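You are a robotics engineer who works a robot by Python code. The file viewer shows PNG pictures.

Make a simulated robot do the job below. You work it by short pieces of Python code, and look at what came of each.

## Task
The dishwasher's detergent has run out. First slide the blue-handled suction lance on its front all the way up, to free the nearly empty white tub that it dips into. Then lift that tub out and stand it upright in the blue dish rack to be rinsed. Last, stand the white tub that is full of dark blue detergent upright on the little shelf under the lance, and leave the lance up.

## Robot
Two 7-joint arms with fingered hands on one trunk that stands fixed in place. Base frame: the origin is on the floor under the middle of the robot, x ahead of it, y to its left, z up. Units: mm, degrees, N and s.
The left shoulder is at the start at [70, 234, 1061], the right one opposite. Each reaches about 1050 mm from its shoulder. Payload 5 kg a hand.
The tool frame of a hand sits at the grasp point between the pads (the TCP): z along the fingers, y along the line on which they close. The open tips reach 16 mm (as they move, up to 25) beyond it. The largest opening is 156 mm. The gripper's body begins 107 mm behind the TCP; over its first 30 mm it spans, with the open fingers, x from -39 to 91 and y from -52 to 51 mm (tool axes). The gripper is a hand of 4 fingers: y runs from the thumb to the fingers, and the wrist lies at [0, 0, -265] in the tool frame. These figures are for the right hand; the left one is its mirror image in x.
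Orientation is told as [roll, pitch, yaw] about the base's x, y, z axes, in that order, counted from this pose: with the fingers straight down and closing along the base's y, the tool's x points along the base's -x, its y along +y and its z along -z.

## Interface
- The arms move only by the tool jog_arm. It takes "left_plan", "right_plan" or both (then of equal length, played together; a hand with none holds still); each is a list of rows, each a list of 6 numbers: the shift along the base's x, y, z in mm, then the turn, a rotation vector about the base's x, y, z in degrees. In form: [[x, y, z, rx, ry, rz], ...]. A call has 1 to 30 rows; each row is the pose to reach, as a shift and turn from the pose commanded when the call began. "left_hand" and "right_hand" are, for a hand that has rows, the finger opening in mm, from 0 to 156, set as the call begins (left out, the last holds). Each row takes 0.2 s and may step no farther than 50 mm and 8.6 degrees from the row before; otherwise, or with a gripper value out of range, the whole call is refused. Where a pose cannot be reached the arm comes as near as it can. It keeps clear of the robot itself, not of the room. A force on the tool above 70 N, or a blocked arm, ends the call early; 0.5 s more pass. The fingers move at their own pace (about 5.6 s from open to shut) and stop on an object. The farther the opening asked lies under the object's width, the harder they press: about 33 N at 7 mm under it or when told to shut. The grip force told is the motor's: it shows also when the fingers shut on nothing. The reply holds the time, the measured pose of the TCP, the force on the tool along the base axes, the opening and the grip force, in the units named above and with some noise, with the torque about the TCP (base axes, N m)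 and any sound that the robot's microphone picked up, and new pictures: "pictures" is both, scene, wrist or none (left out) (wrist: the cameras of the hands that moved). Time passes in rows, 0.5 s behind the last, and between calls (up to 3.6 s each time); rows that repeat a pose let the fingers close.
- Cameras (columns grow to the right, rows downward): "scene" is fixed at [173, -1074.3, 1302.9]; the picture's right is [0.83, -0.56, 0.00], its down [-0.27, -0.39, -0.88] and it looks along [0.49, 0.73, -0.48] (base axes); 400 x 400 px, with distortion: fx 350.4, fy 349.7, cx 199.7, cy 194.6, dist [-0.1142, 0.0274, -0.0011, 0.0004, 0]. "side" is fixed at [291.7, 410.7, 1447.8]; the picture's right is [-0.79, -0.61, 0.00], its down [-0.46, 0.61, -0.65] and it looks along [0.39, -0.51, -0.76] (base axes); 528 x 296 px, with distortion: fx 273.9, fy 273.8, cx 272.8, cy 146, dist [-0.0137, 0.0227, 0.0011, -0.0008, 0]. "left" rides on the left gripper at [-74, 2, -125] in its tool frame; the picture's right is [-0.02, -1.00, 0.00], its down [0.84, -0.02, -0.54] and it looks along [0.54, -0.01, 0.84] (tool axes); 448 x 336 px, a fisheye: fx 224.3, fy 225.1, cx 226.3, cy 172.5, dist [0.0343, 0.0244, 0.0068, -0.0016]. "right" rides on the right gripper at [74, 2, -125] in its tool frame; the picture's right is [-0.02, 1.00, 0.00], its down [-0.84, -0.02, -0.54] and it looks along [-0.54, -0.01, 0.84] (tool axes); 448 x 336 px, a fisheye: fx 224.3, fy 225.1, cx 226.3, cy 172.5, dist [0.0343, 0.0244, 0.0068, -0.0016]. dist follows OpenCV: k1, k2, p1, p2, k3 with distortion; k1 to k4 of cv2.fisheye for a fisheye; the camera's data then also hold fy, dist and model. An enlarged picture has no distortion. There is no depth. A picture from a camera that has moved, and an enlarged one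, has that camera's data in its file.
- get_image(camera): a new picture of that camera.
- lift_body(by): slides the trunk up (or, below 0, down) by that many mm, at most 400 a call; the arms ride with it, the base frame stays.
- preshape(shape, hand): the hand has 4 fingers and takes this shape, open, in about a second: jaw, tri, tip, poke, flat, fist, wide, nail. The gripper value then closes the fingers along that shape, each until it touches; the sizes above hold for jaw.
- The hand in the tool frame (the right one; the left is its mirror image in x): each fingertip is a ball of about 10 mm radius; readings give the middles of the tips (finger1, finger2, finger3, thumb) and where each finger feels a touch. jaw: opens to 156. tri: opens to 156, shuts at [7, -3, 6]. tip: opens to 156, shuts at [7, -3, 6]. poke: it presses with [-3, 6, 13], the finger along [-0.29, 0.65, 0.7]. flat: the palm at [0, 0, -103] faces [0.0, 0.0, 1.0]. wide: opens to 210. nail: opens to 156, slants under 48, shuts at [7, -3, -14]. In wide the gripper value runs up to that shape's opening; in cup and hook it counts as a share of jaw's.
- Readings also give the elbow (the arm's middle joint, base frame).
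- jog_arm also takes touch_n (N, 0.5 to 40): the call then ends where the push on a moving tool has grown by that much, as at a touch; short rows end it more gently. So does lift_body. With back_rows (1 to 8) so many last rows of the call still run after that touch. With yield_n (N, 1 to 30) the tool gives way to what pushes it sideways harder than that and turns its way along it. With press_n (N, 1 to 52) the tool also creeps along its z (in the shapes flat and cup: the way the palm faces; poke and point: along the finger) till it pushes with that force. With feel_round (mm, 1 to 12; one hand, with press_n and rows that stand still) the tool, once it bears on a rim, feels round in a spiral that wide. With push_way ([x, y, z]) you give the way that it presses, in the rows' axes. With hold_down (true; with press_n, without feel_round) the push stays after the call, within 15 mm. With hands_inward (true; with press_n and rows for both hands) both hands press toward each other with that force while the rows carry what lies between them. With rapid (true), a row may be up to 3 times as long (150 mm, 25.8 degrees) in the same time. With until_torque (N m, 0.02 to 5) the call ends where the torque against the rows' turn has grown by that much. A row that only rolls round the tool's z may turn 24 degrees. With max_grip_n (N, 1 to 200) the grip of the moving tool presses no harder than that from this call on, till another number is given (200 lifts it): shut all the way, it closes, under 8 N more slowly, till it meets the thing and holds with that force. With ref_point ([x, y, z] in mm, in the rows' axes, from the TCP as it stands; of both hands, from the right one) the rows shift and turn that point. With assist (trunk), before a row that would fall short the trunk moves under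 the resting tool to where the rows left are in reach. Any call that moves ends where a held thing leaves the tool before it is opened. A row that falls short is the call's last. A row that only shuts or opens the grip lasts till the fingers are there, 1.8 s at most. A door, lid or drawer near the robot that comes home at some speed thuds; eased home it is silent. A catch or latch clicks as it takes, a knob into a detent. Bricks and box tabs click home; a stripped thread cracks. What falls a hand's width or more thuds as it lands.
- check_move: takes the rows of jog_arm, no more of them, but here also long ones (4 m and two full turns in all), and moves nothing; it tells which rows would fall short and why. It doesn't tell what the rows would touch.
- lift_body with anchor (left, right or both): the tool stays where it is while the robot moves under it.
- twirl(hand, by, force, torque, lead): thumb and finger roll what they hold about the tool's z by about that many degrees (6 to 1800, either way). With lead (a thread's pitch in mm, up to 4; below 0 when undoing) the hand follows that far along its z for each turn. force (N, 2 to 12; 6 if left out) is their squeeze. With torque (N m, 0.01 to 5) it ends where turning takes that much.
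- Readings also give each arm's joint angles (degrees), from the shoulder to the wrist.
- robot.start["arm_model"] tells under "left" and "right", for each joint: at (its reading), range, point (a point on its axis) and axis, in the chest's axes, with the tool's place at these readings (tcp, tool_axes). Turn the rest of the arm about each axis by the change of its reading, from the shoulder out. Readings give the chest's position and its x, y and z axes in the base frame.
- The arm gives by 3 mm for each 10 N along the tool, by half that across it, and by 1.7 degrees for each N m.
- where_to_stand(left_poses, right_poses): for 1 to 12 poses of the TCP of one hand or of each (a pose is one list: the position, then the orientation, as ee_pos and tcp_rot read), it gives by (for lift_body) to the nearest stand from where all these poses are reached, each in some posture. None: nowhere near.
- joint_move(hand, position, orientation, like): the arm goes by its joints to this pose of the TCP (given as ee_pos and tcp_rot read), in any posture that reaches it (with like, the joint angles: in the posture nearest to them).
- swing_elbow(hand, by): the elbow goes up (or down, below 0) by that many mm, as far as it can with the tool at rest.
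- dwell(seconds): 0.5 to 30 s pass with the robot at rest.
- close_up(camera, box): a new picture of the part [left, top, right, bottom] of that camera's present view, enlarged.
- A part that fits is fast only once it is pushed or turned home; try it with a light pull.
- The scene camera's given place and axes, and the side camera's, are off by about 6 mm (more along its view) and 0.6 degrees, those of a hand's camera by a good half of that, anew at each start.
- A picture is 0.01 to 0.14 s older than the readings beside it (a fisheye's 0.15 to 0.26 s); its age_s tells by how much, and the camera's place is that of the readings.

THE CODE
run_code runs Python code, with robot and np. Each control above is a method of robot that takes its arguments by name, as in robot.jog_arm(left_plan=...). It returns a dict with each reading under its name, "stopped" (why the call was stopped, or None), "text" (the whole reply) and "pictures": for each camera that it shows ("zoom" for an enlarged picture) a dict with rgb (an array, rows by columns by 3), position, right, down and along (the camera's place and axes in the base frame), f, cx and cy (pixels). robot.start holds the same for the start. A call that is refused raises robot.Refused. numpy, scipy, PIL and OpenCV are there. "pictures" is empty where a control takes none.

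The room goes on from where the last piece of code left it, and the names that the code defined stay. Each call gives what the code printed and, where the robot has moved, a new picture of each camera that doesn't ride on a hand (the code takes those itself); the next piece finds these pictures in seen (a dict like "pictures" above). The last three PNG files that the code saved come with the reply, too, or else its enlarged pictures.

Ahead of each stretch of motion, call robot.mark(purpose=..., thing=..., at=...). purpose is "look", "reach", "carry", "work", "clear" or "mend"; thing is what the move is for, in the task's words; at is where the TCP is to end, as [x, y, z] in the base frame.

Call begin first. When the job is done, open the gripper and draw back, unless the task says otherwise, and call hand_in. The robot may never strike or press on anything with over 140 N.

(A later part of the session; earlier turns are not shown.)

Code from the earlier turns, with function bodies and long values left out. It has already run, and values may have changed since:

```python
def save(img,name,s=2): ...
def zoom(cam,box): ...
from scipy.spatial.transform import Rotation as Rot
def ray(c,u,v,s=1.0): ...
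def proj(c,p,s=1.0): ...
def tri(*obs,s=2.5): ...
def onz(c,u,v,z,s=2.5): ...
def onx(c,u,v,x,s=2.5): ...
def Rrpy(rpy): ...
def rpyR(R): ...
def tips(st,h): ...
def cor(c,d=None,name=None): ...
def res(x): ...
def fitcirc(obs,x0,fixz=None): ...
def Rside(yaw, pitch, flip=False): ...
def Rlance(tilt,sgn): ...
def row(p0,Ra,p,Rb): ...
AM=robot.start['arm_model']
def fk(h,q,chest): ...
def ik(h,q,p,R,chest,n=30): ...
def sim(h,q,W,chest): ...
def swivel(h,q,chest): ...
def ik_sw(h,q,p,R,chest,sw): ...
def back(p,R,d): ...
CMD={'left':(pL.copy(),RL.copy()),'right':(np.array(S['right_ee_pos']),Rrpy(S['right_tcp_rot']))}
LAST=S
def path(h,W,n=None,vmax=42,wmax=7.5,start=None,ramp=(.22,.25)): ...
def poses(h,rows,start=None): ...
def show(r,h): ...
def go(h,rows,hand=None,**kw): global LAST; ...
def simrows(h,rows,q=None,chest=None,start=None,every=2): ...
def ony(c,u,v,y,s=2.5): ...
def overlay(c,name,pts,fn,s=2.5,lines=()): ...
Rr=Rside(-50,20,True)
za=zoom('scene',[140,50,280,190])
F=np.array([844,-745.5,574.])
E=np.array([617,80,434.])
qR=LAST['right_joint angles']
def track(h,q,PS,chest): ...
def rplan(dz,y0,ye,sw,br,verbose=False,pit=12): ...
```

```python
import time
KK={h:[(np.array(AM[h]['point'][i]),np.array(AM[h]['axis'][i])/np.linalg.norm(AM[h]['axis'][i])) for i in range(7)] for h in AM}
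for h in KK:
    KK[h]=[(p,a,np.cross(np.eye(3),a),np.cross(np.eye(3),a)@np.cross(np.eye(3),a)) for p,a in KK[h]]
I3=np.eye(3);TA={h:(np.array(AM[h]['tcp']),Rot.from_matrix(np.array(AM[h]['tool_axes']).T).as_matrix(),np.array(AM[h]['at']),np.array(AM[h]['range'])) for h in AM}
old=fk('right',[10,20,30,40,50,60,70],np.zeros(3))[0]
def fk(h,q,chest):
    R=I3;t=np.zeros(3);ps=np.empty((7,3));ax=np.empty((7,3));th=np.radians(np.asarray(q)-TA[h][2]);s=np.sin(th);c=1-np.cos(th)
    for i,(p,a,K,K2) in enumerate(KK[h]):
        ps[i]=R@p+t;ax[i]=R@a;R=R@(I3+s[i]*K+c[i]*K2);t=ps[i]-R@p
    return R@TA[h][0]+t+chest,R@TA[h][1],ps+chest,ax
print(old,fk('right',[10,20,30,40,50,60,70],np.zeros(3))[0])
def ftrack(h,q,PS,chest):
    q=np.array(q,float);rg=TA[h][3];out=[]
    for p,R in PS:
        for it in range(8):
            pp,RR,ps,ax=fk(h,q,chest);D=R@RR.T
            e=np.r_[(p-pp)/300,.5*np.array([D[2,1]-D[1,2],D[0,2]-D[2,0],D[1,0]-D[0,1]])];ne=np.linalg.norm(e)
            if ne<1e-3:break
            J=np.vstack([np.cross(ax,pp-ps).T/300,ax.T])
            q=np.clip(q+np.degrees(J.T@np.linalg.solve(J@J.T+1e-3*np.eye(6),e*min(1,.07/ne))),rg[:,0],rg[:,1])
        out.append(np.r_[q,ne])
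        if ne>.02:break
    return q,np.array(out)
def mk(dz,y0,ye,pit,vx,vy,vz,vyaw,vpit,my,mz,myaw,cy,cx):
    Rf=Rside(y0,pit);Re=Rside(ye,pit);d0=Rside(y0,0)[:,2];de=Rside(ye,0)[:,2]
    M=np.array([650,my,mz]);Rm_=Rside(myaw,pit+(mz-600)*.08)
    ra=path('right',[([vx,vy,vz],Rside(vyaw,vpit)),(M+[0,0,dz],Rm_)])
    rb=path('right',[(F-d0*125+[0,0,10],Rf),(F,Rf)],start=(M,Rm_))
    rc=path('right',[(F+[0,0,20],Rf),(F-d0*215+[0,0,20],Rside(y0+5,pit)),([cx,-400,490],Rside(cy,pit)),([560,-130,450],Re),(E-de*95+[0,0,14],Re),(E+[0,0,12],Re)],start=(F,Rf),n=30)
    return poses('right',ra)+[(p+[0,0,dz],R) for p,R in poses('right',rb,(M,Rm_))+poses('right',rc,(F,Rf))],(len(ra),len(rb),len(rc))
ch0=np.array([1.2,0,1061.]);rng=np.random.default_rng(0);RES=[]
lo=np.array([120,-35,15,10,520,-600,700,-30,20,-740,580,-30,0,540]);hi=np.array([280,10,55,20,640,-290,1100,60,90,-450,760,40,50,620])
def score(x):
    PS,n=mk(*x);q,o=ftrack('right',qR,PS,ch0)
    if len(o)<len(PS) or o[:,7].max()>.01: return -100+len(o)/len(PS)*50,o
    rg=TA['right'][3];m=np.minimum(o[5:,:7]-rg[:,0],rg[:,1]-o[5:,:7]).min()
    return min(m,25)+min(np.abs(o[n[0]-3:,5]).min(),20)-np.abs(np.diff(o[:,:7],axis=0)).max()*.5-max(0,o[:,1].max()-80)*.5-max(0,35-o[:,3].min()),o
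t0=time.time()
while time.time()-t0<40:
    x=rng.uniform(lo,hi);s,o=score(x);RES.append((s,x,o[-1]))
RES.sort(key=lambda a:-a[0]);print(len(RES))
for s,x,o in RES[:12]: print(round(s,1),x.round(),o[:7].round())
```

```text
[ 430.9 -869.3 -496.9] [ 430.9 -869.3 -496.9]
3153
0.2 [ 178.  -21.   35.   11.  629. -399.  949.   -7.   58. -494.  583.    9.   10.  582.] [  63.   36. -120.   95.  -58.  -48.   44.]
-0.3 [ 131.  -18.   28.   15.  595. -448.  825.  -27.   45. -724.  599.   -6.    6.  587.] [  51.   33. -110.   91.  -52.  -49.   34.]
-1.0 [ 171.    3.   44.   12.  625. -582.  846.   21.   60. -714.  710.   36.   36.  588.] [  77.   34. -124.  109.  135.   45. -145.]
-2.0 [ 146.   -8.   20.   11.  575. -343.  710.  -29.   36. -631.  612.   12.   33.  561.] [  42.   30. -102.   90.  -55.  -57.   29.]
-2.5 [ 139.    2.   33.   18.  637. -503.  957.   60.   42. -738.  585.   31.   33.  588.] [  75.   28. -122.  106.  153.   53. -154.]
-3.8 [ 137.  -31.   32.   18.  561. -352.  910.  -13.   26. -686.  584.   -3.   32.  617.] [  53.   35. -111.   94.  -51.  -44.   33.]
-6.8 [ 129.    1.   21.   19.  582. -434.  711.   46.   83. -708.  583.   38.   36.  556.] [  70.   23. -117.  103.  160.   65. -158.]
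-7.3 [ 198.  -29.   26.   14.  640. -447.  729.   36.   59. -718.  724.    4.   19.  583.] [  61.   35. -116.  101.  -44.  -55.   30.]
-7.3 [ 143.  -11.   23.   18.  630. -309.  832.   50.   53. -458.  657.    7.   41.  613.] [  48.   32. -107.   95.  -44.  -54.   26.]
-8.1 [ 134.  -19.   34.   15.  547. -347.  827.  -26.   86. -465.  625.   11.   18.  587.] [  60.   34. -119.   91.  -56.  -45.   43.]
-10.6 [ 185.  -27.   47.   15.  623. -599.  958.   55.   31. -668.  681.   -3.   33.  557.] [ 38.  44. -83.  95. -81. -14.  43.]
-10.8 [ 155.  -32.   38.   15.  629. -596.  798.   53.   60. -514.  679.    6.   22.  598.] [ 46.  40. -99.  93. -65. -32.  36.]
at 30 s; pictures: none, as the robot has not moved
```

```python
BOX=np.array([[675,1300,-420,220,0,830],[750,1225,-336,136,830,902],[690,1300,-420,220,1250,2000],[625,690,-335,140,1303,1337],[700,1400,-2000,-450,812,850],[790,900,-680,-520,850,890],[722,1400,-476,-455,0,812],[724,1400,-1340,-475,435,455],[794,894,-796,-696,455,632],[605,690,20,115,528,826]],float)
HS=np.array([[22,88,6,12],[-22,88,6,12],[22,-88,6,12],[-22,-88,6,12],[22,85,-50,15],[-22,85,-50,15],[22,-85,-50,15],[-22,-85,-50,15],[0,0,-135,62],[76,0,-128,20],[0,0,-200,35],[0,0,-265,58]],float)
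def spheres(h,q,chest):
    p,R,ps,ax=fk(h,q,chest);hs=HS.copy();sg=1 if h=='left' else -1
    if h=='left':hs[:,0]*=-1
    C=[np.c_[p+hs[:,:3]@R.T,hs[:,3]]];w=ps[5]+sg*70*ax[5]
    C.append([np.r_[w+(ps[4]-w)*s,55+10*s] for s in (0,.33,.67,1)]+[np.r_[ps[3],85]]);return np.vstack(C)
def clear(C,B=BOX):
    d=np.maximum(np.maximum(B[None,:,0::2]-C[:,None,:3],C[:,None,:3]-B[None,:,1::2]),0);return (np.linalg.norm(d,axis=2)-C[:,3:4]).min()
print('start clr',clear(spheres('right',qR,ch0)))
def after(q0,dz,y0,ye,pit,cy,cx):
    Rf=Rside(y0,pit);Re=Rside(ye,pit);d0=Rside(y0,0)[:,2];de=Rside(ye,0)[:,2];ch=ch0-[0,0,dz]
    M,Rm_,_,_=fk('right',q0,ch)
    rb=path('right',[(F-d0*125+[0,0,8],Rf),(F,Rf)],start=(M,Rm_))
    rc=path('right',[(F+[0,0,20],Rf),([640,-690,F[2]+20],Rside(y0+4,pit)),([cx,-400,500],Rside(cy,pit)),([535,-120,452],Re),(E-de*115+[0,0,14],Re),(E+[0,0,12],Re)],start=(F,Rf),n=30)
    return poses('right',rb,(M,Rm_)),poses('right',rc,(F,Rf)),ch
def score2(x,verbose=False):
    q0=x[:7];dz=x[7]
    M,Rm_,_,_=fk('right',q0,ch0-[0,0,dz])
    if not(520<M[0]<690 and -780<M[1]<-480 and 560<M[2]<760) or Rot.from_matrix(Rm_@Rside(x[8],x[10]).T).magnitude()>.6: return -999
    Q=[np.array(qR)+(q0-qR)*s for s in np.linspace(0,1,16)]
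    Pp=np.array([fk('right',q,ch0)[0] for q in Q]);d=Pp[-1]-Pp[0];d/=np.linalg.norm(d);dev=np.linalg.norm(np.cross(Pp-Pp[0],d),axis=1).max()
    c1=min(clear(spheres('right',q,ch0)) for q in Q[1:]);c2=min(clear(spheres('right',q0,ch0-[0,0,dz*s])) for s in (.25,.5,.75,1))
    if (dev>230 or min(c1,c2)<-20) and not verbose: return -500
    pb,pc,ch=after(q0,*x[7:]);q,o=ftrack('right',q0,pb+pc,ch)
    if len(o)<len(pb+pc) or o[:,7].max()>.01: return -300
    rg=TA['right'][3];m=np.minimum(o[:,:7]-rg[:,0],rg[:,1]-o[:,:7]).min();j6=-o[:,5].max();st=np.abs(np.diff(o[:,:7],axis=0)).max()
    c3=min(clear(spheres('right',q,ch),BOX[:8]) for q in o[:len(pb)+20,:7])
    if verbose: print('M',M,'dev %.0f c %.0f %.0f %.0f margin %.0f j6 %.0f step %.0f J4min %.0f J2max %.0f'%(dev,c1,c2,c3,m,j6,st,o[:,3].min(),o[:,1].max()),'rot',np.degrees(Rot.from_matrix(Rm_@Rside(x[8],x[10]).T).magnitude()).round())
    return min(m,20)+min(j6,18)-st*.5-max(0,o[:,1].max()-76)*.5-max(0,38-o[:,3].min())-max(0,dev-175)*.5+min(0,c1-35)+min(0,c2-40)+min(0,c3-40)-np.degrees(Rot.from_matrix(Rm_@Rside(x[8],x[10]).T).magnitude())*.1
lo2=np.array([10,40,-130,60,-110,-50,0,120,-40,10,10,-10,560]);hi2=np.array([90,80,-50,115,-20,-12,100,280,-15,30,18,15,590])
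RES=[];t0=time.time()
while time.time()-t0<25:
    x=rng.uniform(lo2,hi2);RES.append((score2(x),x))
RES.sort(key=lambda a:-a[0]);print(len(RES))
for s,x in RES[:6]: print(round(s,1),x.round());score2(x,True)
```

```text
start clr 20.4679296445605
306205
-500 [ 13.  80. -52.  86. -29. -46.  48. 126. -39.  21.  11.  -2. 577.]
M [ 671.3 -715.7  561.5] dev 287 c -62 57 33 margin 38 j6 27 step 13 J4min 40 J2max 89 rot 8.0
-500 [ 15.  78. -56.  72. -64. -47.  98. 155. -29.  10.  17.  13. 566.]
M [ 682.2 -729.4  563.3] dev 285 c -62 61 51 margin 28 j6 16 step 19 J4min 49 J2max 100 rot 33.0
-500 [ 23.  79. -66.  65. -83. -46.  69. 135. -21.  18.  10.  -7. 565.]
M [ 671.8 -739.8  575. ] dev 270 c -62 57 45 margin 34 j6 13 step 16 J4min 36 J2max 94 rot 27.0
-500 [ 16.  77. -54.  75. -47. -46.  72. 148. -36.  22.  15.  -0. 566.]
M [ 682.8 -755.4  568.1] dev 296 c -62 40 40 margin 31 j6 25 step 16 J4min 49 J2max 96 rot 20.0
-999 [ 89.  70. -96.  66. -98. -28.  62. 215. -21.  26.  18.  13. 564.]
-999 [ 66.  67. -98.  78. -65. -41.  76. 266. -27.  23.  18.  -9. 582.]
at 30 s; pictures: none, as the robot has not moved
```

```python
def branchB(p,R,ch,sw):
    q,c=ik_sw('right',[20,50,-40,95,-30,-40,10],p,R,ch,sw)
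    if q[1]>90: q[0]+=180;q[1]=180-q[1];q[2]+=180
    if q[5]>0: q[4]+=180;q[5]*=-1;q[6]+=180
    return (q+180)%360-180,c
CAND=[]
for dz in (150,190):
  for y0 in (-42,-35):
    for sw in (-15,-28,-40):
      for ye,cy in ((15,-15),(25,-5)):
        ch=ch0-[0,0,dz];Rf=Rside(y0,14);d0=Rside(y0,0)[:,2]
        M=np.array([605,-605,600.]);q0,c=branchB(M,Rf,ch,sw)
        pb,pc,_=after(q0,dz,y0,ye,14,cy,565);q,o=ftrack('right',q0,pb+pc,ch)
        rg=TA['right'][3];m=np.minimum(o[:,:7]-rg[:,0],rg[:,1]-o[:,:7]).min()
        c2=min(clear(spheres('right',q0,ch0-[0,0,dz*s])) for s in (0,.25,.5,.75,1));c3=min(clear(spheres('right',q,ch),BOX[:8]) for q in o[:len(pb)+20,:7])
        print(dz,y0,sw,ye,q0.round(),q.round(),'err %.3f margin %.0f j6 %.0f step %.0f J4min %.0f J2max %.0f clr %.0f %.0f'%(o[:,7].max(),m,-o[:,5].max(),np.abs(np.diff(o[:,:7],axis=0)).max(),o[:,3].min(),o[:,1].max(),c2,c3))
dz=170;q0,c=branchB(np.array([605,-605,600.]),Rside(-38,14),ch0-[0,0,dz],-25);print(q0)
for M1,yw,pt in (([560,-420,950],0,55),([570,-480,880],-5,45),([570,-450,860],0,35),([560,-450,830],-10,50),([585,-520,820],-5,35)):
    ra=path('right',[(M1,Rside(yw,pt))]);q1,o=ftrack('right',qR,poses('right',ra),ch0)
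    Q=[q1+(q0-q1)*s for s in np.linspace(0,1,16)];Pp=np.array([fk('right',q,ch0)[0] for q in Q]);d=Pp[-1]-Pp[0];d/=np.linalg.norm(d);dev=np.linalg.norm(np.cross(Pp-Pp[0],d),axis=1).max()
    print(M1,q1.round(),'dev',dev.round(),'len',np.linalg.norm(np.diff(Pp,axis=0),axis=1).sum().round(),'clr',min(clear(spheres('right',q,ch0)) for q in o[:,:7]).round(),min(clear(spheres('right',q,ch0)) for q in Q).round(),Pp[8])
```

```text
150 -42 -15 15 [-39.  77.   1. 113. -26. -64.  27.] [  2.  17. -54.  90. -72. -37.   3.] err 0.001 margin 29 j6 30 step 18 J4min 46 J2max 98 clr 38 27
150 -42 -15 25 [-39.  77.   1. 113. -26. -64.  27.] [ -0.  20. -49.  92. -72. -22.   1.] err 0.001 margin 27 j6 22 step 20 J4min 46 J2max 103 clr 38 34
150 -42 -28 15 [-33.  65.   1. 112. -30. -60.  17.] [ -1.  14. -50.  90. -74. -33.   1.] err 0.001 margin 25 j6 29 step 15 J4min 46 J2max 72 clr 38 27
150 -42 -28 25 [-33.  65.   1. 112. -30. -60.  17.] [ -5.  15. -42.  92. -74. -17.  -5.] err 0.001 margin 19 j6 17 step 16 J4min 46 J2max 72 clr 38 34
150 -42 -40 15 [-29.  54.   3. 112. -33. -57.   7.] [ -6.  10. -44.  90. -79. -28.  -2.] err 0.001 margin 27 j6 28 step 13 J4min 46 J2max 60 clr 38 27
150 -42 -40 25 [-29.  54.   3. 112. -33. -57.   7.] [ -18.   -8.  -18.   92. -110.    7.    5.] err 0.001 margin 15 j6 -7 step 13 J4min 46 J2max 60 clr 38 34
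150 -35 -15 15 [-56.  76.  17. 113. -31. -54.  30.] [-66. 115.  13.  84. -17. -47.  62.] err 0.040 margin 0 j6 47 step 13 J4min 84 J2max 115 clr 43 63
150 -35 -15 25 [-56.  76.  17. 113. -31. -54.  30.] [-66. 115.  13.  84. -17. -47.  62.] err 0.040 margin 0 j6 47 step 13 J4min 84 J2max 115 clr 43 63
150 -35 -28 15 [-43.  65.  10. 112. -33. -50.  19.] [ -2.  14. -49.  90. -75. -33.   0.] err 0.001 margin 21 j6 20 step 18 J4min 47 J2max 75 clr 43 30
150 -35 -28 25 [-43.  65.  10. 112. -33. -50.  19.] [ -6.  13. -41.  92. -75. -16.  -6.] err 0.001 margin 18 j6 16 step 19 J4min 47 J2max 74 clr 43 38
150 -35 -40 15 [-36.  55.   9. 112. -35. -47.   8.] [ -8.   8. -42.  90. -81. -26.  -3.] err 0.001 margin 27 j6 19 step 14 J4min 47 J2max 62 clr 43 30
150 -35 -40 25 [-36.  55.   9. 112. -35. -47.   8.] [ -17.   -4.  -19.   93. -120.    6.   18.] err 0.001 margin 19 j6 -6 step 14 J4min 47 J2max 62 clr 43 38
190 -42 -15 15 [-49.  76.  15. 117. -22. -64.  22.] [-66. 123.  14.  80.  -0. -48.  56.] err 0.052 margin 0 j6 48 step 14 J4min 80 J2max 123 clr 16 52
190 -42 -15 25 [-49.  76.  15. 117. -22. -64.  22.] [-66. 123.  14.  80.  -0. -48.  56.] err 0.052 margin 0 j6 48 step 14 J4min 80 J2max 123 clr 16 52
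190 -42 -28 15 [-36.  65.   8. 117. -26. -61.  11.] [ -1.  16. -51.  96. -66. -36.  -8.] err 0.001 margin 19 j6 33 step 22 J4min 53 J2max 77 clr 16 27
190 -42 -28 25 [-36.  65.   8. 117. -26. -61.  11.] [ -1.  20. -49.  98. -60. -25. -13.] err 0.001 margin 15 j6 18 step 23 J4min 53 J2max 76 clr 16 34
190 -42 -40 15 [-30.  54.   7. 116. -29. -58.   1.] [ -6.  10. -45.  96. -69. -31. -12.] err 0.001 margin 23 j6 28 step 15 J4min 53 J2max 63 clr 16 27
190 -42 -40 25 [-30.  54.   7. 116. -29. -58.   1.] [ -22.  -14.  -14.   99. -129.   15.   19.] err 0.001 margin 9 j6 -15 step 15 J4min 53 J2max 63 clr 16 34
190 -35 -15 15 [-65.  74.  30. 117. -27. -54.  24.] [-66. 114.  21.  79. -15. -41.  56.] err 0.147 margin 0 j6 41 step 9 J4min 79 J2max 114 clr 23 63
190 -35 -15 25 [-65.  74.  30. 117. -27. -54.  24.] [-66. 114.  21.  79. -15. -41.  56.] err 0.147 margin 0 j6 41 step 9 J4min 79 J2max 114 clr 23 63
190 -35 -28 15 [-46.  64.  18. 117. -28. -51.  12.] [ -2.  15. -50.  96. -67. -36.  -9.] err 0.001 margin 17 j6 24 step 32 J4min 54 J2max 86 clr 23 30
190 -35 -28 25 [-46.  64.  18. 117. -28. -51.  12.] [ -2.  19. -48.  98. -60. -24. -14.] err 0.001 margin 16 j6 16 step 31 J4min 54 J2max 86 clr 23 38
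190 -35 -40 15 [-38.  54.  14. 117. -29. -48.   1.] [ -7.   9. -44.  96. -70. -30. -13.] err 0.000 margin 23 j6 24 step 16 J4min 54 J2max 66 clr 23 30
190 -35 -40 25 [-38.  54.  14. 117. -29. -48.   1.] [ -22.  -16.  -13.   99. -127.   15.   15.] err 0.001 margin 7 j6 -15 step 16 J4min 54 J2max 66 clr 23 38
[-43.1  67.5  11.  114.8 -28.9 -55.7  17.3]
[560, -420, 950] [ 129.  102. -108.  120.  -98.   78.  108.] dev 214.0 len 792.0 clr 22.0 -12.0 [ 689.5 -188.6  987.2]
[570, -480, 880] [ 125.  115. -114.  122. -109.   61.  106.] dev 205.0 len 750.0 clr 21.0 -11.0 [ 689.6 -232.8  962.3]
[570, -450, 860] [ 122.  122. -119.  127. -113.   45.  102.] dev 172.0 len 707.0 clr 22.0 -8.0 [ 678.6 -244.1  957.3]
[560, -450, 830] [ 121.  110. -117.  125. -116.   63.  120.] dev 200.0 len 779.0 clr 20.0 -7.0 [ 670.8 -199.2  926.3]
[585, -520, 820] [ 122.  121. -123.  119. -115.   39.  101.] dev 180.0 len 701.0 clr 21.0 -12.0 [ 700.1 -288.6  942.4]
at 30 s; pictures: none, as the robot has not moved
```

```python
qRa=np.array(qR)
def jm(q0,qa=qRa,ch=ch0):
    Q=[qa+(q0-qa)*s for s in np.linspace(0,1,16)];Pp=np.array([fk('right',q,ch)[0] for q in Q]);d=Pp[-1]-Pp[0];L=np.linalg.norm(d);d/=L
    t=np.clip((Pp-Pp[0])@d,0,L);dev=np.linalg.norm(Pp-Pp[0]-t[:,None]*d,axis=1).max()
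    return dev,np.linalg.norm(np.diff(Pp,axis=0),axis=1).sum(),Q,Pp
RES=[];t0=time.time();n=0
lo3=np.array([-50,35,-70,80,-110,-50,-30]);hi3=np.array([50,75,30,138,-10,40,90])
while time.time()-t0<30:
    q0=rng.uniform(lo3,hi3);M,Rm_,_,_=fk('right',q0,ch0);n+=1
    if not(400<M[0]<660 and -760<M[1]<-300 and 600<M[2]<950):continue
    sw=swivel('right',q0,ch0)
    if sw>-25:continue
    dev,L,Q,Pp=jm(q0)
    if dev>195:continue
    c1=min(clear(spheres('right',q,ch0)) for q in Q[1:])
    RES.append((c1,dev,L,sw,q0,M,Rm_[:,2]))
RES.sort(key=lambda a:-min(a[0],15)*10+a[2]+np.linalg.norm(a[5]-[740,-670,740]));print(n,len(RES))
for a in RES[:15]: print('clr %.0f dev %.0f L %.0f sw %.0f'%a[:4],a[4].round(),a[5].round(),'yaw %.0f pit %.0f'%(np.degrees(np.arctan2(a[6][1],a[6][0])),-np.degrees(np.arcsin(a[6][2]))))
```

```text
263518 132
clr -32 dev 195 L 670 sw -25 [-47.  70.  26.  89. -19.  33.  22.] [ 642. -560.  774.] yaw 26 pit 21
clr -34 dev 190 L 608 sw -26 [-39.  69.  26.  91. -31.  37.  50.] [ 656. -517.  819.] yaw 30 pit 19
clr -31 dev 193 L 691 sw -30 [-42.  68.  24.  87. -13.  36. -21.] [ 643. -585.  790.] yaw 24 pit 15
clr -28 dev 187 L 677 sw -29 [-23.  69.   3.  82. -46.  39.  56.] [ 636. -507.  661.] yaw 33 pit 36
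clr -30 dev 165 L 616 sw -26 [-13.  69.  -5.  86. -57.  40.  82.] [ 651. -437.  671.] yaw 38 pit 38
clr -30 dev 195 L 684 sw -31 [-27.  68.   2.  83. -22.  40. -17.] [ 625. -498.  670.] yaw 36 pit 24
clr -36 dev 193 L 633 sw -30 [-25.  67.  10.  89. -51.  36.  64.] [ 655. -471.  719.] yaw 31 pit 30
clr -31 dev 192 L 718 sw -28 [-23.  68.  11.  85. -88.  40.  -2.] [ 630. -558.  637.] yaw 12 pit 50
clr -40 dev 154 L 419 sw -25 [-20.  66.  23. 115. -87.  39.  51.] [ 655. -313.  906.] yaw 30 pit 25
clr -38 dev 190 L 586 sw -26 [-39.  68.  21.  98. -46.  38.  53.] [ 617. -423.  744.] yaw 39 pit 29
clr -39 dev 187 L 558 sw -30 [-18.  67.  -4.  94. -16.  39.  13.] [ 658. -369.  772.] yaw 45 pit 10
clr -40 dev 179 L 528 sw -27 [-20.  68.  -1.  98. -23.  37.  14.] [ 654. -348.  786.] yaw 46 pit 13
clr -31 dev 194 L 712 sw -31 [-14.  65.  -9.  82. -53.  33.  31.] [ 644. -468.  606.] yaw 32 pit 38
clr -38 dev 176 L 594 sw -26 [-19.  68.  -3.  95. -49.  30.  56.] [ 655. -375.  698.] yaw 37 pit 30
clr -30 dev 179 L 655 sw -28 [ -2.  65. -29.  82. -18.  37.  10.] [ 660. -374.  629.] yaw 45 pit 21
at 30 s; pictures: none, as the robot has not moved
```

```python
def evalK(x,verbose=False):
    M1=x[:3];R1=Rside(x[3],x[4])@Rot.from_euler('z',x[5],degrees=True).as_matrix();q0=x[6:13];dz=x[13]
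    PS=poses('right',path('right',[(M1,R1)],n=10,ramp=(0,0)));q1,o=ftrack('right',qR,PS,ch0)
    if o[:,7].max()>.01: return 1e4
    dev,L,Q,Pp=jm(q0,q1);ch=ch0-[0,0,dz]
    c0=min(clear(spheres('right',q,ch0)) for q in o[2::2,:7]);c1=min(clear(spheres('right',q,ch0)) for q in Q[::2]);c2=min(clear(spheres('right',q0,ch0-[0,0,dz*s])) for s in (0,.33,.67,1))
    M,Rm_,_,_=fk('right',q0,ch);sw=swivel('right',q0,ch);Rf=Rside(-38,14);PRE=F-Rside(-38,0)[:,2]*125
    rot=np.degrees(Rot.from_matrix(Rm_@Rf.T).magnitude())
    Rs=[CMD['right'][1]]+[fk('right',q,ch0)[1] for q in Q[::3]]+[Rf];rl=sum(np.degrees(np.arccos(np.clip((np.trace(a@b.T)-1)/2,-1,1))) for a,b in zip(Rs,Rs[1:]))
    tot=np.linalg.norm(M1-CMD['right'][0])+L+dz+np.linalg.norm(PRE-M)+125
    rg=TA['right'][3];m=np.minimum(o[2:,:7]-rg[:,0],rg[:,1]-o[2:,:7]).min()
    cost=tot+1.5*rl+8*(max(0,35-c0)+max(0,35-c1)+max(0,35-c2))+10*max(0,sw+28)+10*max(0,q0[5]+22)+5*max(0,rot-25)+3*max(0,dev-120)+10*max(0,6-m)+3*max(0,M[2]-700)+3*max(0,570-M[2])+10*max(0,-45-q0[0])+10*max(0,abs(q0[4]+35)-45)
    if verbose: print('cost %.0f tot %.0f rl %.0f dev %.0f L %.0f clr %.0f %.0f %.0f sw %.0f rot %.0f m %.0f'%(cost,tot,rl,dev,L,c0,c1,c2,sw,rot,m),'q1',q1.round(),'M',M.round(),'\n   ',x.round(),Pp[::3].round().tolist())
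    return cost
def cem(f,x0,sd,T,pop=60):
    mu=np.array(x0,float);C=np.diag(np.array(sd,float)**2);best=(f(mu),mu);t0=time.time()
    while time.time()-t0<T:
        Xs=rng.multivariate_normal(mu,C,pop);c=np.array([f(x) for x in Xs]);i=np.argsort(c)[:pop//4]
        if c[i[0]]<best[0]:best=(c[i[0]],Xs[i[0]])
        D=Xs[i]-mu;C=.7*C+.3*D.T@D/len(i);mu=Xs[i].mean(0)
    return best[1]
xK=cem(evalK,[480,-350,750,0,55,0,-15,60,-15,100,-35,-30,10,160],[50,50,60,20,15,15,12,6,12,8,15,6,15,15],45);evalK(xK,True)
```

```text
cost 1567 tot 956 rl 140 dev 109 L 469 clr 64 -15 38 sw -28 rot 20 m 22 q1 [ 119.  100. -120.  113.  -81.   16.   86.] M [ 708. -613.  651.] 
    [ 693. -371.  976.   18.   15.   11.  -12.   66.  -15.   84.  -59.  -23.   50.   30.] [[693.0, -371.0, 976.0], [730.0, -382.0, 962.0], [768.0, -376.0, 933.0], [793.0, -394.0, 878.0], [786.0, -470.0, 792.0], [708.0, -613.0, 681.0]]
at 30 s; pictures: none, as the robot has not moved
```

```python
def mk2(x):
    dz,y0,ye,pit,vx,vy,vz,vyaw,vpit,mx,my,mz,myaw,mpit,cy,cx,cz,oy,oyaw=x
    Rf=Rside(y0,pit);Re=Rside(ye,pit);d0=Rside(y0,0)[:,2];de=Rside(ye,0)[:,2]
    M=np.array([mx,my,mz]);Rm_=Rside(myaw,mpit)
    ra=path('right',[([vx,vy,vz],Rside(vyaw,vpit)),(M+[0,0,dz],Rm_)])
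    rb=path('right',[(F-d0*125+[0,0,10],Rf),(F,Rf)],start=(M,Rm_),vmax=34)
    rc=path('right',[(F+[0,0,20],Rf),([655,oy,F[2]+20],Rside(oyaw,pit)),([cx,-420,cz],Rside(cy,pit)),([565,-130,450],Re),(E-de*100+[0,0,14],Re),(E+[0,0,12],Re)],start=(F,Rf),n=30)
    return poses('right',ra)+[(p+[0,0,dz],R) for p,R in poses('right',rb,(M,Rm_))+poses('right',rc,(F,Rf))],(len(ra),len(rb),len(rc))
def evalJ(x,br,verbose=False):
    PS,n=mk2(x);q,o=ftrack('right',qR,PS,ch0);dz=x[0];ch=ch0-[0,0,dz]
    if len(o)<len(PS) or o[:,7].max()>.01: return 500-len(o)/len(PS)*100
    rg=TA['right'][3];m=np.minimum(o[5:,:7]-rg[:,0],rg[:,1]-o[5:,:7]).min();k=n[0]+n[1]
    j6=(br*o[(k-1 if br<0 else 0):,5]).min();st=np.abs(np.diff(o[:,:7],axis=0)).max()
    c0=min(clear(spheres('right',q,ch0)) for q in o[4:n[0]:2,:7]);c2=min(clear(spheres('right',o[n[0]-1,:7],ch0-[0,0,dz*s])) for s in (0,.33,.67,1));c3=min(clear(spheres('right',q,ch),BOX[:8]) for q in o[n[0]:k+20:2,:7])
    pen=max(0,35-c0)+max(0,35-c2)+max(0,25-c3)+max(0,x[2]-38)*2+max(0,x[3]-18)*2+max(0,5-x[3])*2+max(0,x[1]-5)+max(0,455-x[16])
    L=np.linalg.norm(np.diff([p for p,R in PS],axis=0),axis=1).sum()+dz
    if verbose: print(x.round().tolist(),n,'m %.0f j6 %.0f st %.0f J2 %.0f J4 %.0f clr %.0f %.0f %.0f L %.0f'%(m,j6,st,o[:,1].max(),o[:,3].min(),c0,c2,c3,L));print(o[::3,:7])
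    return -min(m,20)-min(j6,18)+st*.7+max(0,o[:,1].max()-80)*.5+max(0,35-o[:,3].min())+pen+L*.02
sd=[20,6,5,3,25,50,60,15,12,15,40,30,8,6,8,15,20,30,8]
xA=cem(lambda x:evalJ(x,1),[139,2,33,16,620,-503,957,50,42,640,-738,585,31,17,33,585,490,-745,7],sd,28,40);evalJ(xA,1,True)
xB=cem(lambda x:evalJ(x,-1),[131,-20,25,15,595,-448,825,-27,45,640,-724,599,-6,15,6,580,490,-690,-13],sd,28,40);evalJ(xB,-1,True)
```

```text
[93.0, -13.0, 20.0, 6.0, 543.0, -522.0, 709.0, 108.0, 50.0, 626.0, -551.0, 561.0, 49.0, 38.0, 31.0, 577.0, 534.0, -667.0, 28.0] (21, 15, 30) m 13 j6 30 st 15 J2 91 J4 35 clr 39 81 39 L 1960
[[ 132.9   57.3 -103.1   84.9  -68.5  114.9  118.9]
 [ 130.1   66.  -102.9   91.1  -70.1  109.   106.1]
 [ 123.9   80.3 -104.8   96.8  -71.    98.1   78. ]
 [ 116.2   89.6 -110.5   93.5  -66.4   86.7   43.1]
 [ 107.    88.9 -120.    80.5  -51.4   76.3    6.2]
 [  91.4   81.3 -128.1   65.5  -20.    65.2  -22.6]
 [  85.    81.4 -128.3   67.3   -4.7   54.7  -26. ]
 [  84.    82.1 -128.    68.8   -1.5   51.6  -26.6]
 [  79.8   84.6 -125.8   73.8   17.3   40.8  -37.2]
 [  73.4   83.1 -120.    78.8   57.3   30.8  -65. ]
 [  68.    73.  -112.    70.8   98.2   31.9  -91.3]
 [  63.8   55.5 -109.1   45.7  106.1   32.5  -87. ]
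 [  62.7   50.5 -109.8   37.1  102.6   32.   -80.4]
 [  66.2   61.8 -114.5   52.1   92.    37.2  -75. ]
 [  67.6   71.8 -124.1   59.1   67.6   54.8  -59.2]
 [  68.9   81.4 -126.6   76.7   56.2   59.   -65.3]
 [  67.2   84.8 -126.3   97.    63.9   51.7  -84.2]
 [  63.3   78.4 -125.3  110.1   85.    50.4 -110.1]
 [  57.4   63.1 -121.2  113.4  107.6   58.8 -132.9]
 [  50.8   45.6 -115.9  110.4  120.4   68.6 -147.1]
 [  47.8   31.2 -110.9  103.4  127.3   71.2 -154.7]
 [  48.9   24.8 -107.6   95.1  130.9   66.9 -154.6]]
[161.0, -15.0, 30.0, 9.0, 526.0, -405.0, 621.0, -29.0, 54.0, 657.0, -627.0, 574.0, 3.0, 15.0, 2.0, 571.0, 494.0, -622.0, -27.0] (20, 9, 30) m 16 j6 24 st 14 J2 110 J4 36 clr 37 51 39 L 1998
[[ 133.    57.3 -103.2   85.3  -68.7  114.7  120.1]
 [ 131.3   66.1 -105.1   97.   -74.8  106.9  124.7]
 [ 127.3   81.  -109.9  113.2  -89.8   92.9  130.4]
 [ 120.9   96.4 -116.5  123.  -109.9   74.5  132.6]
 [ 114.5  108.6 -125.6  120.6 -129.8   44.1  131. ]
 [ 103.8  105.  -127.4  100.5 -126.4    2.2  120.3]
 [  85.1   97.3 -113.6   87.5 -134.3  -17.3  131.6]
 [  88.4   93.2 -119.6   81.4 -117.5  -20.1  118.3]
 [  84.1   78.  -123.    63.7  -88.2  -25.9  103.5]
 [  79.5   60.3 -125.    38.8  -90.1  -25.3  119.4]
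 [  80.5   61.7 -124.1   41.2  -88.7  -24.3  116.3]
 [  79.2   75.8 -118.    66.2  -63.6  -27.6   80.6]
 [  77.8   88.7 -120.1   93.7  -48.   -42.1   57.5]
 [  73.6   92.6 -124.4  105.   -60.2  -48.8   61.1]
 [  70.    87.6 -128.1  106.6  -74.8  -51.9   67. ]
 [  67.7   77.3 -129.7  106.6  -80.   -53.7   65.6]
 [  65.4   64.4 -128.9  105.3  -78.8  -53.9   60.5]
 [  60.1   49.9 -125.6  104.6  -69.4  -57.6   48.6]
 [  58.1   37.3 -121.    97.7  -60.   -57.6   42.8]
 [  58.6   32.5 -119.1   92.1  -57.4  -55.    43.3]]
at 30 s; pictures: none, as the robot has not moved
```

```python
def mk3(x,mult=1):
    dz,y0,ye,pit,vx,vy,vz,vyaw,vpit,mx,my,mz,myaw,mpit,cy,cx,cz,oy,oyaw=x
    Rf=Rside(y0,pit);Re=Rside(ye,pit);d0=Rside(y0,0)[:,2];de=Rside(ye,0)[:,2]
    M=np.array([mx,my,mz]);Rm_=Rside(myaw,mpit)
    ra=path('right',[([vx,vy,vz],Rside(vyaw,vpit)),(M+[0,0,dz],Rm_)],n=20*mult)
    rb=path('right',[(F-d0*125+[0,0,10],Rf),(F,Rf)],start=(M,Rm_),n=9*mult)
    rc=path('right',[(F+[0,0,20],Rf),([655,oy,F[2]+20],Rside(oyaw,pit)),([cx,-420,cz],Rside(cy,pit)),([555,-130,450],Re),(E-de*100+[0,0,14],Re),(E+[0,0,12],Re)],start=(F,Rf),n=30)
    return poses('right',ra)+[(p+[0,0,dz],R) for p,R in poses('right',rb,(M,Rm_))+poses('right',rc,(F,Rf))],(len(ra),len(rb),len(rc))
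def evalB(x,verbose=False):
    PS,n=mk3(x,3);q,o=ftrack('right',qR,PS,ch0);dz=x[0];ch=ch0-[0,0,dz]
    if len(o)<len(PS) or o[:,7].max()>.01: return 500-len(o)/len(PS)*100
    rg=TA['right'][3];m=np.minimum(o[15:,:7]-rg[:,0],rg[:,1]-o[15:,:7]).min();k=n[0]+n[1]
    j6=(-o[k-1:,5]).min();st=max(3*np.abs(np.diff(o[:k,:7],axis=0)).max(),np.abs(np.diff(o[k:,:7],axis=0)).max())
    c0=min(clear(spheres('right',q,ch0)) for q in o[12:n[0]:6,:7]);c2=min(clear(spheres('right',o[n[0]-1,:7],ch0-[0,0,dz*s])) for s in (0,.33,.67,1));c3=min(clear(spheres('right',q,ch),BOX[:8]) for q in o[n[0]:k+20:2,:7])
    pen=max(0,35-c0)+max(0,35-c2)+max(0,30-c3)+max(0,x[2]-30)*2+max(0,x[3]-15)*2+max(0,8-x[3])*2+max(0,x[1]-5)+max(0,470-x[16])+max(0,578-x[11])
    L=np.linalg.norm(np.diff([p for p,R in PS],axis=0),axis=1).sum()+dz
    Rs=[R for p,R in PS[::3]];rl=sum(np.degrees(np.arccos(np.clip((np.trace(a@b.T)-1)/2,-1,1))) for a,b in zip(Rs,Rs[1:]))
    if verbose: print(x.round().tolist(),n,'m %.0f j6 %.0f st %.0f J2 %.0f J4 %.0f clr %.0f %.0f %.0f L %.0f rl %.0f'%(m,j6,st,o[:,1].max(),o[:,3].min(),c0,c2,c3,L,rl));print(np.c_[o[:,:7],[p for p,R in PS]][list(range(2,k,6))+list(range(k,len(o),3))])
    return -min(m,20)-min(j6,20)+st*.7+max(0,o[k:,1].max()-85)*.5+max(0,38-o[:,3].min())+pen+L*.04+rl*.15
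xB2=cem(evalB,xB,np.array(sd)*.6,55,40);print(evalB(xB2,True))
def chk(x):
    PS,n=mk3(x);idx=list(range(3,20))+[22,25,28]+list(range(31,59,3))
    return robot.check_move(right_plan=[row(*CMD['right'],*PS[i]) for i in idx])['text']
print(chk(xB2));print(chk(xB))
```

```text
[144.0, -14.0, 17.0, 13.0, 524.0, -405.0, 704.0, -19.0, 41.0, 661.0, -650.0, 593.0, -2.0, 17.0, 7.0, 598.0, 491.0, -623.0, -18.0] (60, 27, 30) m 16 j6 20 st 15 J2 116 J4 34 clr 41 49 34 L 1958 rl 125
[[ 133.2   57.4 -103.3   85.4  -68.7  114.6  120.   544.9 -291.3 1127.4]
 [ 132.8   62.9 -104.    92.8  -72.4  109.7  122.1  543.5 -301.2 1092.7]
 [ 131.5   73.6 -105.8  105.7  -81.1  100.7  125.3  542.4 -323.2 1025.6]
 [ 129.    86.2 -108.8  117.6  -93.5   90.1  127.1  544.3 -353.2  952.1]
 [ 124.9   99.1 -112.9  125.6 -107.8   77.1  126.6  550.7 -390.4  882.2]
 [ 120.1  110.1 -118.6  127.5 -121.3   59.5  124.5  563.6 -437.2  819.4]
 [ 117.5  115.7 -125.6  121.4 -130.2   38.1  121.8  585.  -495.   769.6]
 [ 115.3  112.8 -131.1  107.7 -128.6   14.7  116.8  615.2 -562.1  740.5]
 [  94.1  101.4 -120.    93.5 -123.2   -6.6  119.6  643.9 -618.3  734.1]
 [  88.    97.4 -115.3   86.7 -130.7  -13.3  129.1  659.1 -646.2  735.9]
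 [  89.1   95.9 -117.2   84.3 -127.   -14.6  126.4  666.4 -655.1  735.6]
 [  89.7   87.2 -124.    74.1 -101.7  -19.5  109.   708.  -688.4  730.4]
 [  85.5   76.2 -124.6   61.2  -91.6  -22.2  108.4  761.4 -717.3  724.9]
 [  82.2   63.7 -126.4   44.1  -94.2  -22.4  121.   818.  -738.2  719.8]
 [  80.4   56.5 -129.2   33.7  -98.3  -22.6  131.7  844.  -745.5  717.6]
 [  81.1   57.2 -129.1   34.7  -98.3  -22.3  131.   843.4 -745.1  720.7]
 [  82.8   69.9 -122.    54.2  -85.2  -20.4  105.7  804.8 -720.   735. ]
 [  81.4   86.1 -120.8   82.4  -61.2  -28.2   71.6  715.7 -658.9  735.7]
 [  78.2   93.2 -124.2   98.6  -66.4  -36.4   68.   640.1 -559.3  704.3]
 [  74.3   88.  -128.4  101.7  -77.1  -42.8   72.1  607.  -444.   653.6]
 [  69.7   77.8 -130.9  105.4  -74.   -50.9   64.2  583.3 -319.9  621.5]
 [  64.2   64.1 -130.4  108.   -65.1  -59.8   52.5  563.8 -192.1  603.5]
 [  58.    47.9 -127.1  107.3  -55.6  -68.6   41.6  542.6  -63.8  593.2]
 [  54.3   32.6 -121.9  100.6  -46.5  -72.5   34.6  555.6   43.3  591.1]
 [  55.4   26.9 -119.1   93.1  -42.3  -68.2   34.6  606.    76.3  589.8]]
80.37805826528799
every row is in reach
right fingertips at the last pose, as now bent (base frame): [[592.0, 164.0, 567.0], [601.0, 167.0, 610.0], [653.0, 1.0, 610.0], [644.0, -2.0, 567.0]]
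every row is in reach
right fingertips at the last pose, as now bent (base frame): [[576.0, 157.0, 585.0], [582.0, 161.0, 628.0], [668.0, 10.0, 628.0], [662.0, 7.0, 584.0]]
at 30 s; pictures: scene, side
```

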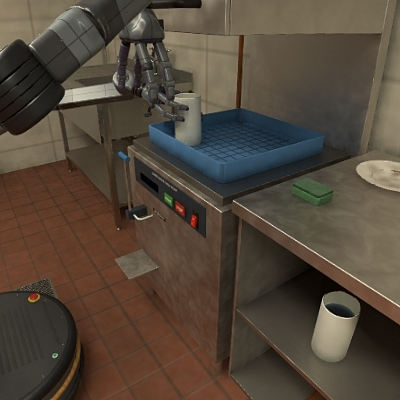

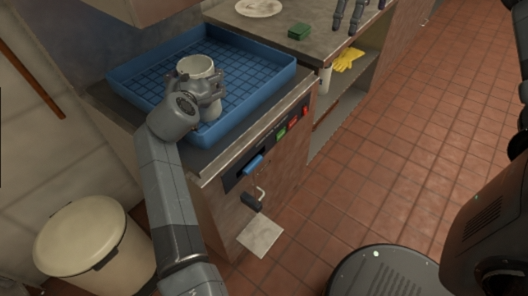

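```python
CMD['left']=(np.array([860,20,968.9]),Rr)
PK=np.array([645,275,1085.])
rows=[[0]*6]+path('left',[(PK,Rr)],n=11)
simrows('left',rows,every=4)
ck=robot.check_move(left_plan=rows);print(ck['text'])
if 'every row is in reach' in ck['text']:
    robot.mark(purpose='clear',thing='nearly empty white tub',at=PK.tolist())
    r=go('left',rows,hand=128,pictures='wrist');print(r['text'][-200:])
    wl=r['pictures']['left'];save(wl['rgb'][::-1,::-1],'l.png')
    za=zoom('scene',[140,50,280,190]);save(za['rgb'],'za.png',2)
```

```text
0 [860.   20.  968.9] [ 71.7  40.  -66.9  73.3 -69.6  33.1  50.4] 0.000 el [348.7 435.5 981.8] wr [ 700.2  210.6 1059.4]
4 [ 788.7  104.5 1007.4] [ 69.1  57.  -62.6  89.1 -65.7  36.1  52.1] 0.000 el [277.7 511.5 997.3] wr [ 628.9  295.1 1097.9]
8 [ 686.5  225.8 1062.6] [ 61.3  81.4 -53.  103.7 -47.6  41.   42.7] 0.000 el [ 149.   576.1 1039.8] wr [ 526.7  416.3 1153.1]
11 [ 645.  275. 1085.] [ 58.9  92.7 -51.7 107.5 -35.2  43.1  34.4] 0.000 el [  88.9  584.8 1073. ] wr [ 485.2  465.6 1175.5]
every row is in reach
left fingertips at the last pose, as now bent (base frame): [[603.0, 243.0, 1062.0], [615.0, 233.0, 1104.0], [695.0, 301.0, 1104.0], [687.0, 314.0, 1062.0]]
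t 33.7 stopped None
   left_ee_pos [645.9, 275.4, 1084.7]
   left_tcp_rot [0.2, 70.1, 130.1]
   left_contact_force [-0.9, 0.2, -0.2]
   left_ft_torque [0.0, 0.02, 0.02]
   left_width 126.2
   left_grasp_force 0.0
   left_shape jaw
   left_fingertips [[-22.2, 74.5, 6.1], [21.6, 73.9, 5.6], [22.2, -74.0, 6.9], [-22.2, -73.8, 5.9]]
   left_joint angles [57.3, 92.5, -50.2, 107.3, -35.0, 43.0, 34.1]
   left_elbow [90.9, 585.2, 1072.4]
   left joints allow a turn about the tool's z of [200.0, -200.0]
   chest position [0.8, -0.8, 1060.1]
n about the tool's z of: [200.0, -200.0]
trunk travel left (down, up): [-446.0, 494.0]
chest position: [0.8, -0.8, 1060.1]
chest axes: [[1.0, -0.0001, 0.0], [0.0001, 1.0, -0.0001], [0.0, 0.0001, 1.0]]
at 34 s; pictures: scene, side, l.png, za.png
```

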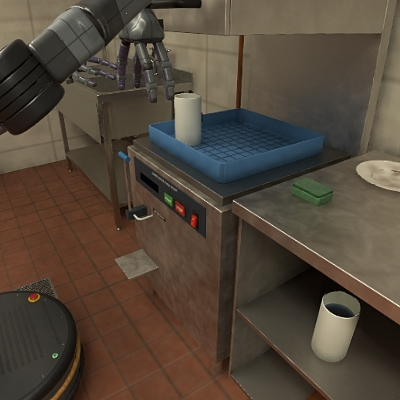

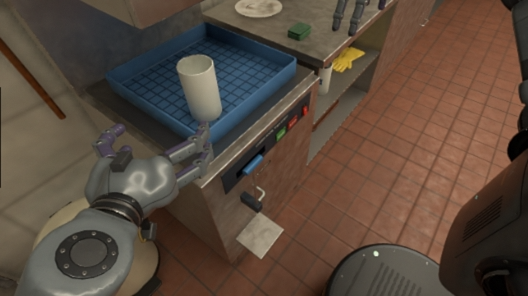

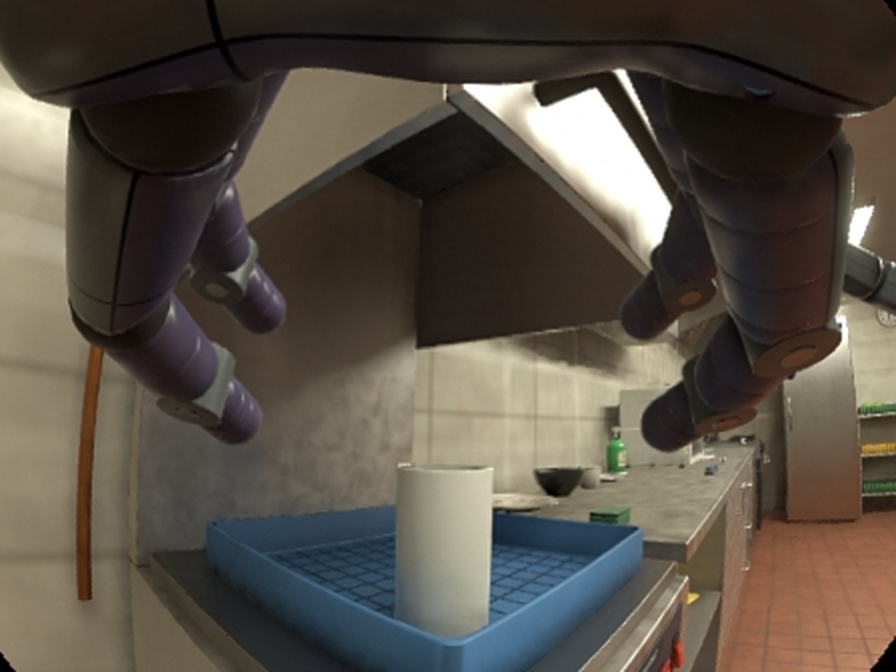

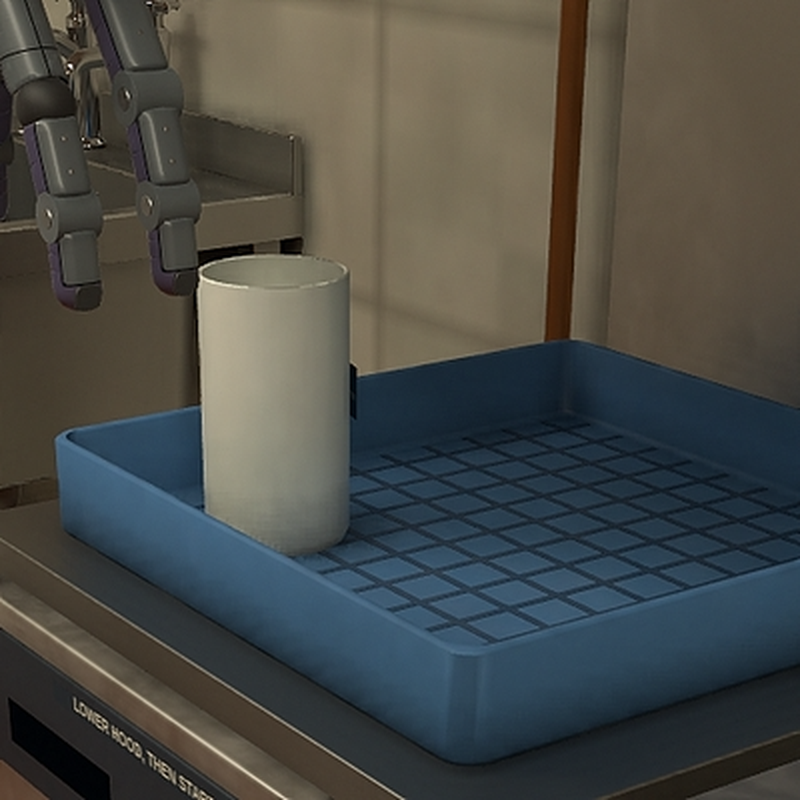

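```python
c=cor(wl,name='left');hb=onz(c,895-603,671-82,1320,2);print('hood handle corner',hb,'hood corner',onz(c,895-448,671-98,1252,2))
x=xB2;Mhi=np.array([x[9],x[10],x[11]+x[0]]);RM=Rside(x[12],x[13])
ra=path('right',[(x[4:7],Rside(x[7],x[8])),(Mhi,RM)],n=22)
q,o=ftrack('right',LAST['right_joint angles'],poses('right',ra),ch0)
BOX[3,0]=hb[0]-16
cl=np.array([clear(spheres('right',qq,ch0)) for qq in o[:,:7]]);print(cl)
ck=robot.check_move(right_plan=ra);print(ck['text'])
if 'every row is in reach' in ck['text'] and cl.min()>=cl[0]-3:
    robot.mark(purpose='reach',thing='white tub full of dark blue detergent',at=F.tolist())
    r=go('right',ra,hand=134,pictures='wrist');print(r['text'][-200:])
    wr1=r['pictures']['right'];save(wr1['rgb'][::-1,::-1],'r.png')
```

```text
hood handle corner [ 631.3  105.8 1320. ] hood corner [ 695.9  219.1 1252. ]
[ 14.4  11.    9.5  17.4  36.5  60.8  93.1 130.2 112.4  91.5  75.3  64.9  57.5  49.   40.4  45.7  65.   60.9  56.3  52.6  50.2  49.4]
every row is in reach
right fingertips at the last pose, as now bent (base frame): [[663.0, -562.0, 714.0], [675.0, -562.0, 756.0], [671.0, -736.0, 756.0], [658.0, -736.0, 713.0]]
at 34 s; pictures: scene, side
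```

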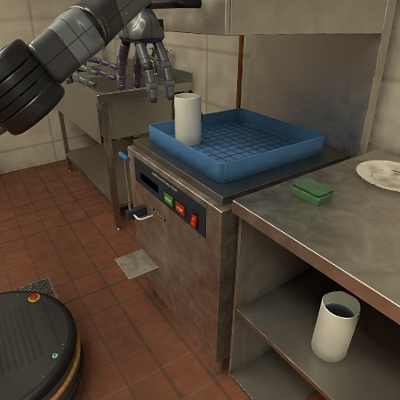

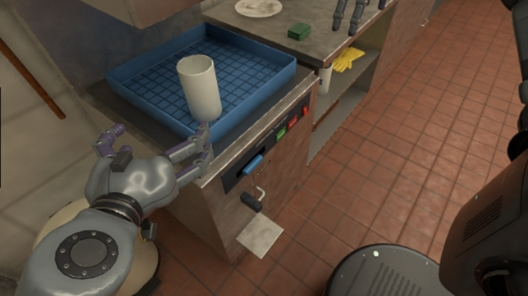

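```python
ra2=np.array(ra);ra2[:10,0]-=np.array([2,8,15,19,19,16,12,8,4,1]);ra2=ra2.tolist()
q,o=ftrack('right',LAST['right_joint angles'],poses('right',ra2),ch0)
cl=np.array([clear(spheres('right',qq,ch0)) for qq in o[:,:7]]);print(cl,q)
ck=robot.check_move(right_plan=ra2);print(ck['text'])
if 'every row is in reach' in ck['text'] and cl.min()>=cl[0]-1:
    robot.mark(purpose='reach',thing='white tub full of dark blue detergent',at=F.tolist())
    r=go('right',ra2,hand=134,pictures='wrist');print(r['text'][-200:])
    wr1=r['pictures']['right'];save(wr1['rgb'][::-1,::-1],'r.png')
```

```text
[ 15.4  15.8  21.1  33.8  53.2  74.6 102.9 136.4 115.4  92.4  75.3  64.9  57.5  49.   40.4  45.7  65.   60.9  56.3  52.6  50.2  49.4] [  86.    96.8 -113.8   85.7 -130.7  -14.3  129.6]
every row is in reach
right fingertips at the last pose, as now bent (base frame): [[663.0, -562.0, 714.0], [675.0, -562.0, 756.0], [671.0, -736.0, 756.0], [658.0, -736.0, 713.0]]
t 38.5 stopped None
   right_ee_pos [662.2, -647.8, 734.9]
   right_tcp_rot [0.0, -73.1, -1.4]
   right_contact_force [-0.3, -0.3, 0.7]
   right_ft_torque [-0.01, 0.02, 0.03]
   right_width 133.4
   right_grasp_force 0.0
   right_shape jaw
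   right_fingertips [[21.4, 76.1, 5.3], [-22.1, 76.3, 5.6], [-21.4, -76.4, 5.9], [21.5, -76.7, 5.8]]
   right_joint angles [85.7, 96.5, -113.5, 85.6, -130.8, -14.3, 129.7]
   right_elbow [58.2, -586.6, 1048.7]
   right joints allow a turn about the tool's z of [40.0, -320.0]
   chest position [0.9, -1.0, 1059.8]
t the tool's z of: [40.0, -320.0]
trunk travel left (down, up): [-446.0, 494.0]
chest position: [0.9, -1.0, 1059.8]
chest axes: [[1.0, 0.0001, -0.0002], [-0.0001, 1.0, 0.0001], [0.0002, -0.0001, 1.0]]
at 38 s; pictures: scene, side, r.png
```

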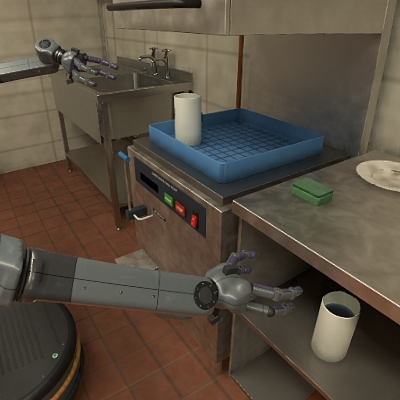

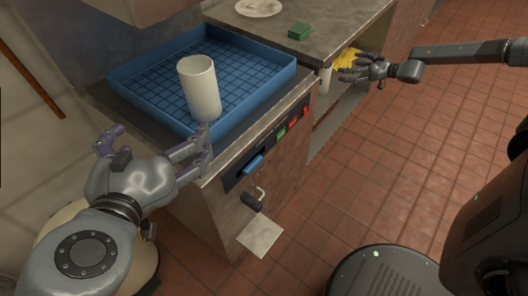

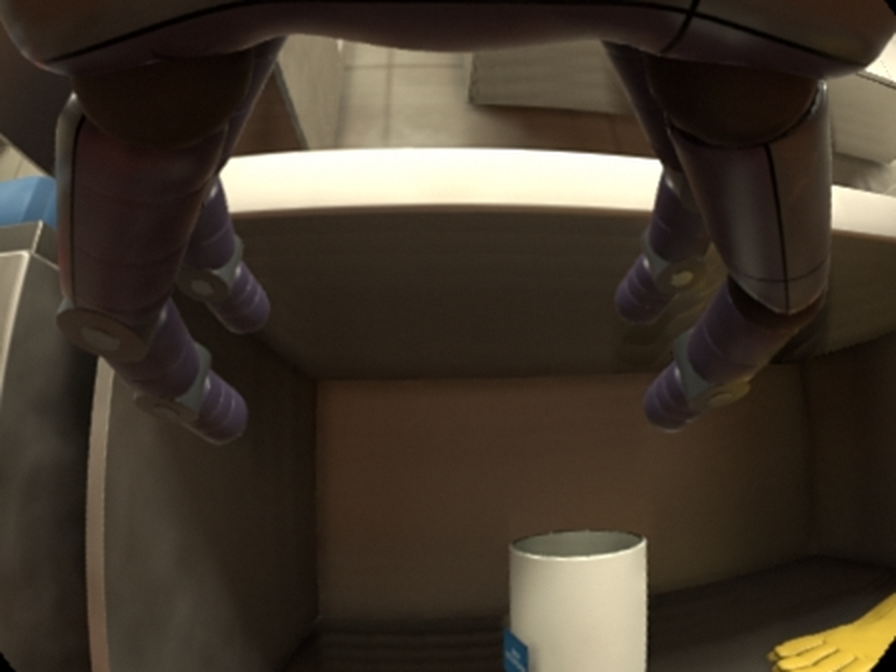

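```python
dz=152
robot.mark(purpose='reach',thing='white tub full of dark blue detergent',at=F.tolist())
r=robot.lift_body(by=-dz);LAST=r;show(r,'right');print(r['left_ee_pos'],r['left_contact_force'])
for h in CMD: CMD[h]=(CMD[h][0]-[0,0,dz],CMD[h][1])
print(CMD['right'][0])
wr2=robot.get_image(camera='right')['pictures']['right'];save(wr2['rgb'][::-1,::-1],'r.png')
def circ(c,z,r=49.3): a=np.linspace(0,2*np.pi,60);return np.c_[c[0]+r*np.cos(a),c[1]+r*np.sin(a),0*a+z]
zr=zoom('right',[70,0,250,180]);overlay(zr,'right',[],'zr.png',lines=[circ(F,632),circ(F,453)])
```

```text
t 40.8 stopped None
   right_ee_pos [661.4, -648.6, 583.0]
   right_tcp_rot [-0.3, -73.0, -1.2]
   right_contact_force [-0.1, -0.7, 0.1]
   right_ft_torque [0.0, -0.01, -0.03]
   right_width 133.4
   right_grasp_force 0.0
   right_shape jaw
   right_fingertips [[21.4, 76.1, 5.3], [-22.1, 76.3, 5.6], [-21.4, -76.4, 5.9], [21.5, -76.7, 5.8]]
   right_joint angles [88.9, 97.0, -115.9, 86.1, -132.4, -13.5, 130.7]
   right_elbow [54.9, -586.5, 893.1]
   chest position [0.4, -0.2, 907.9]
[647.7, 275.5, 933.9] [-0.4, -0.8, -0.8]
[ 661.1 -649.6  584.3]
at 41 s; pictures: scene, side, r.png, zr.png
```

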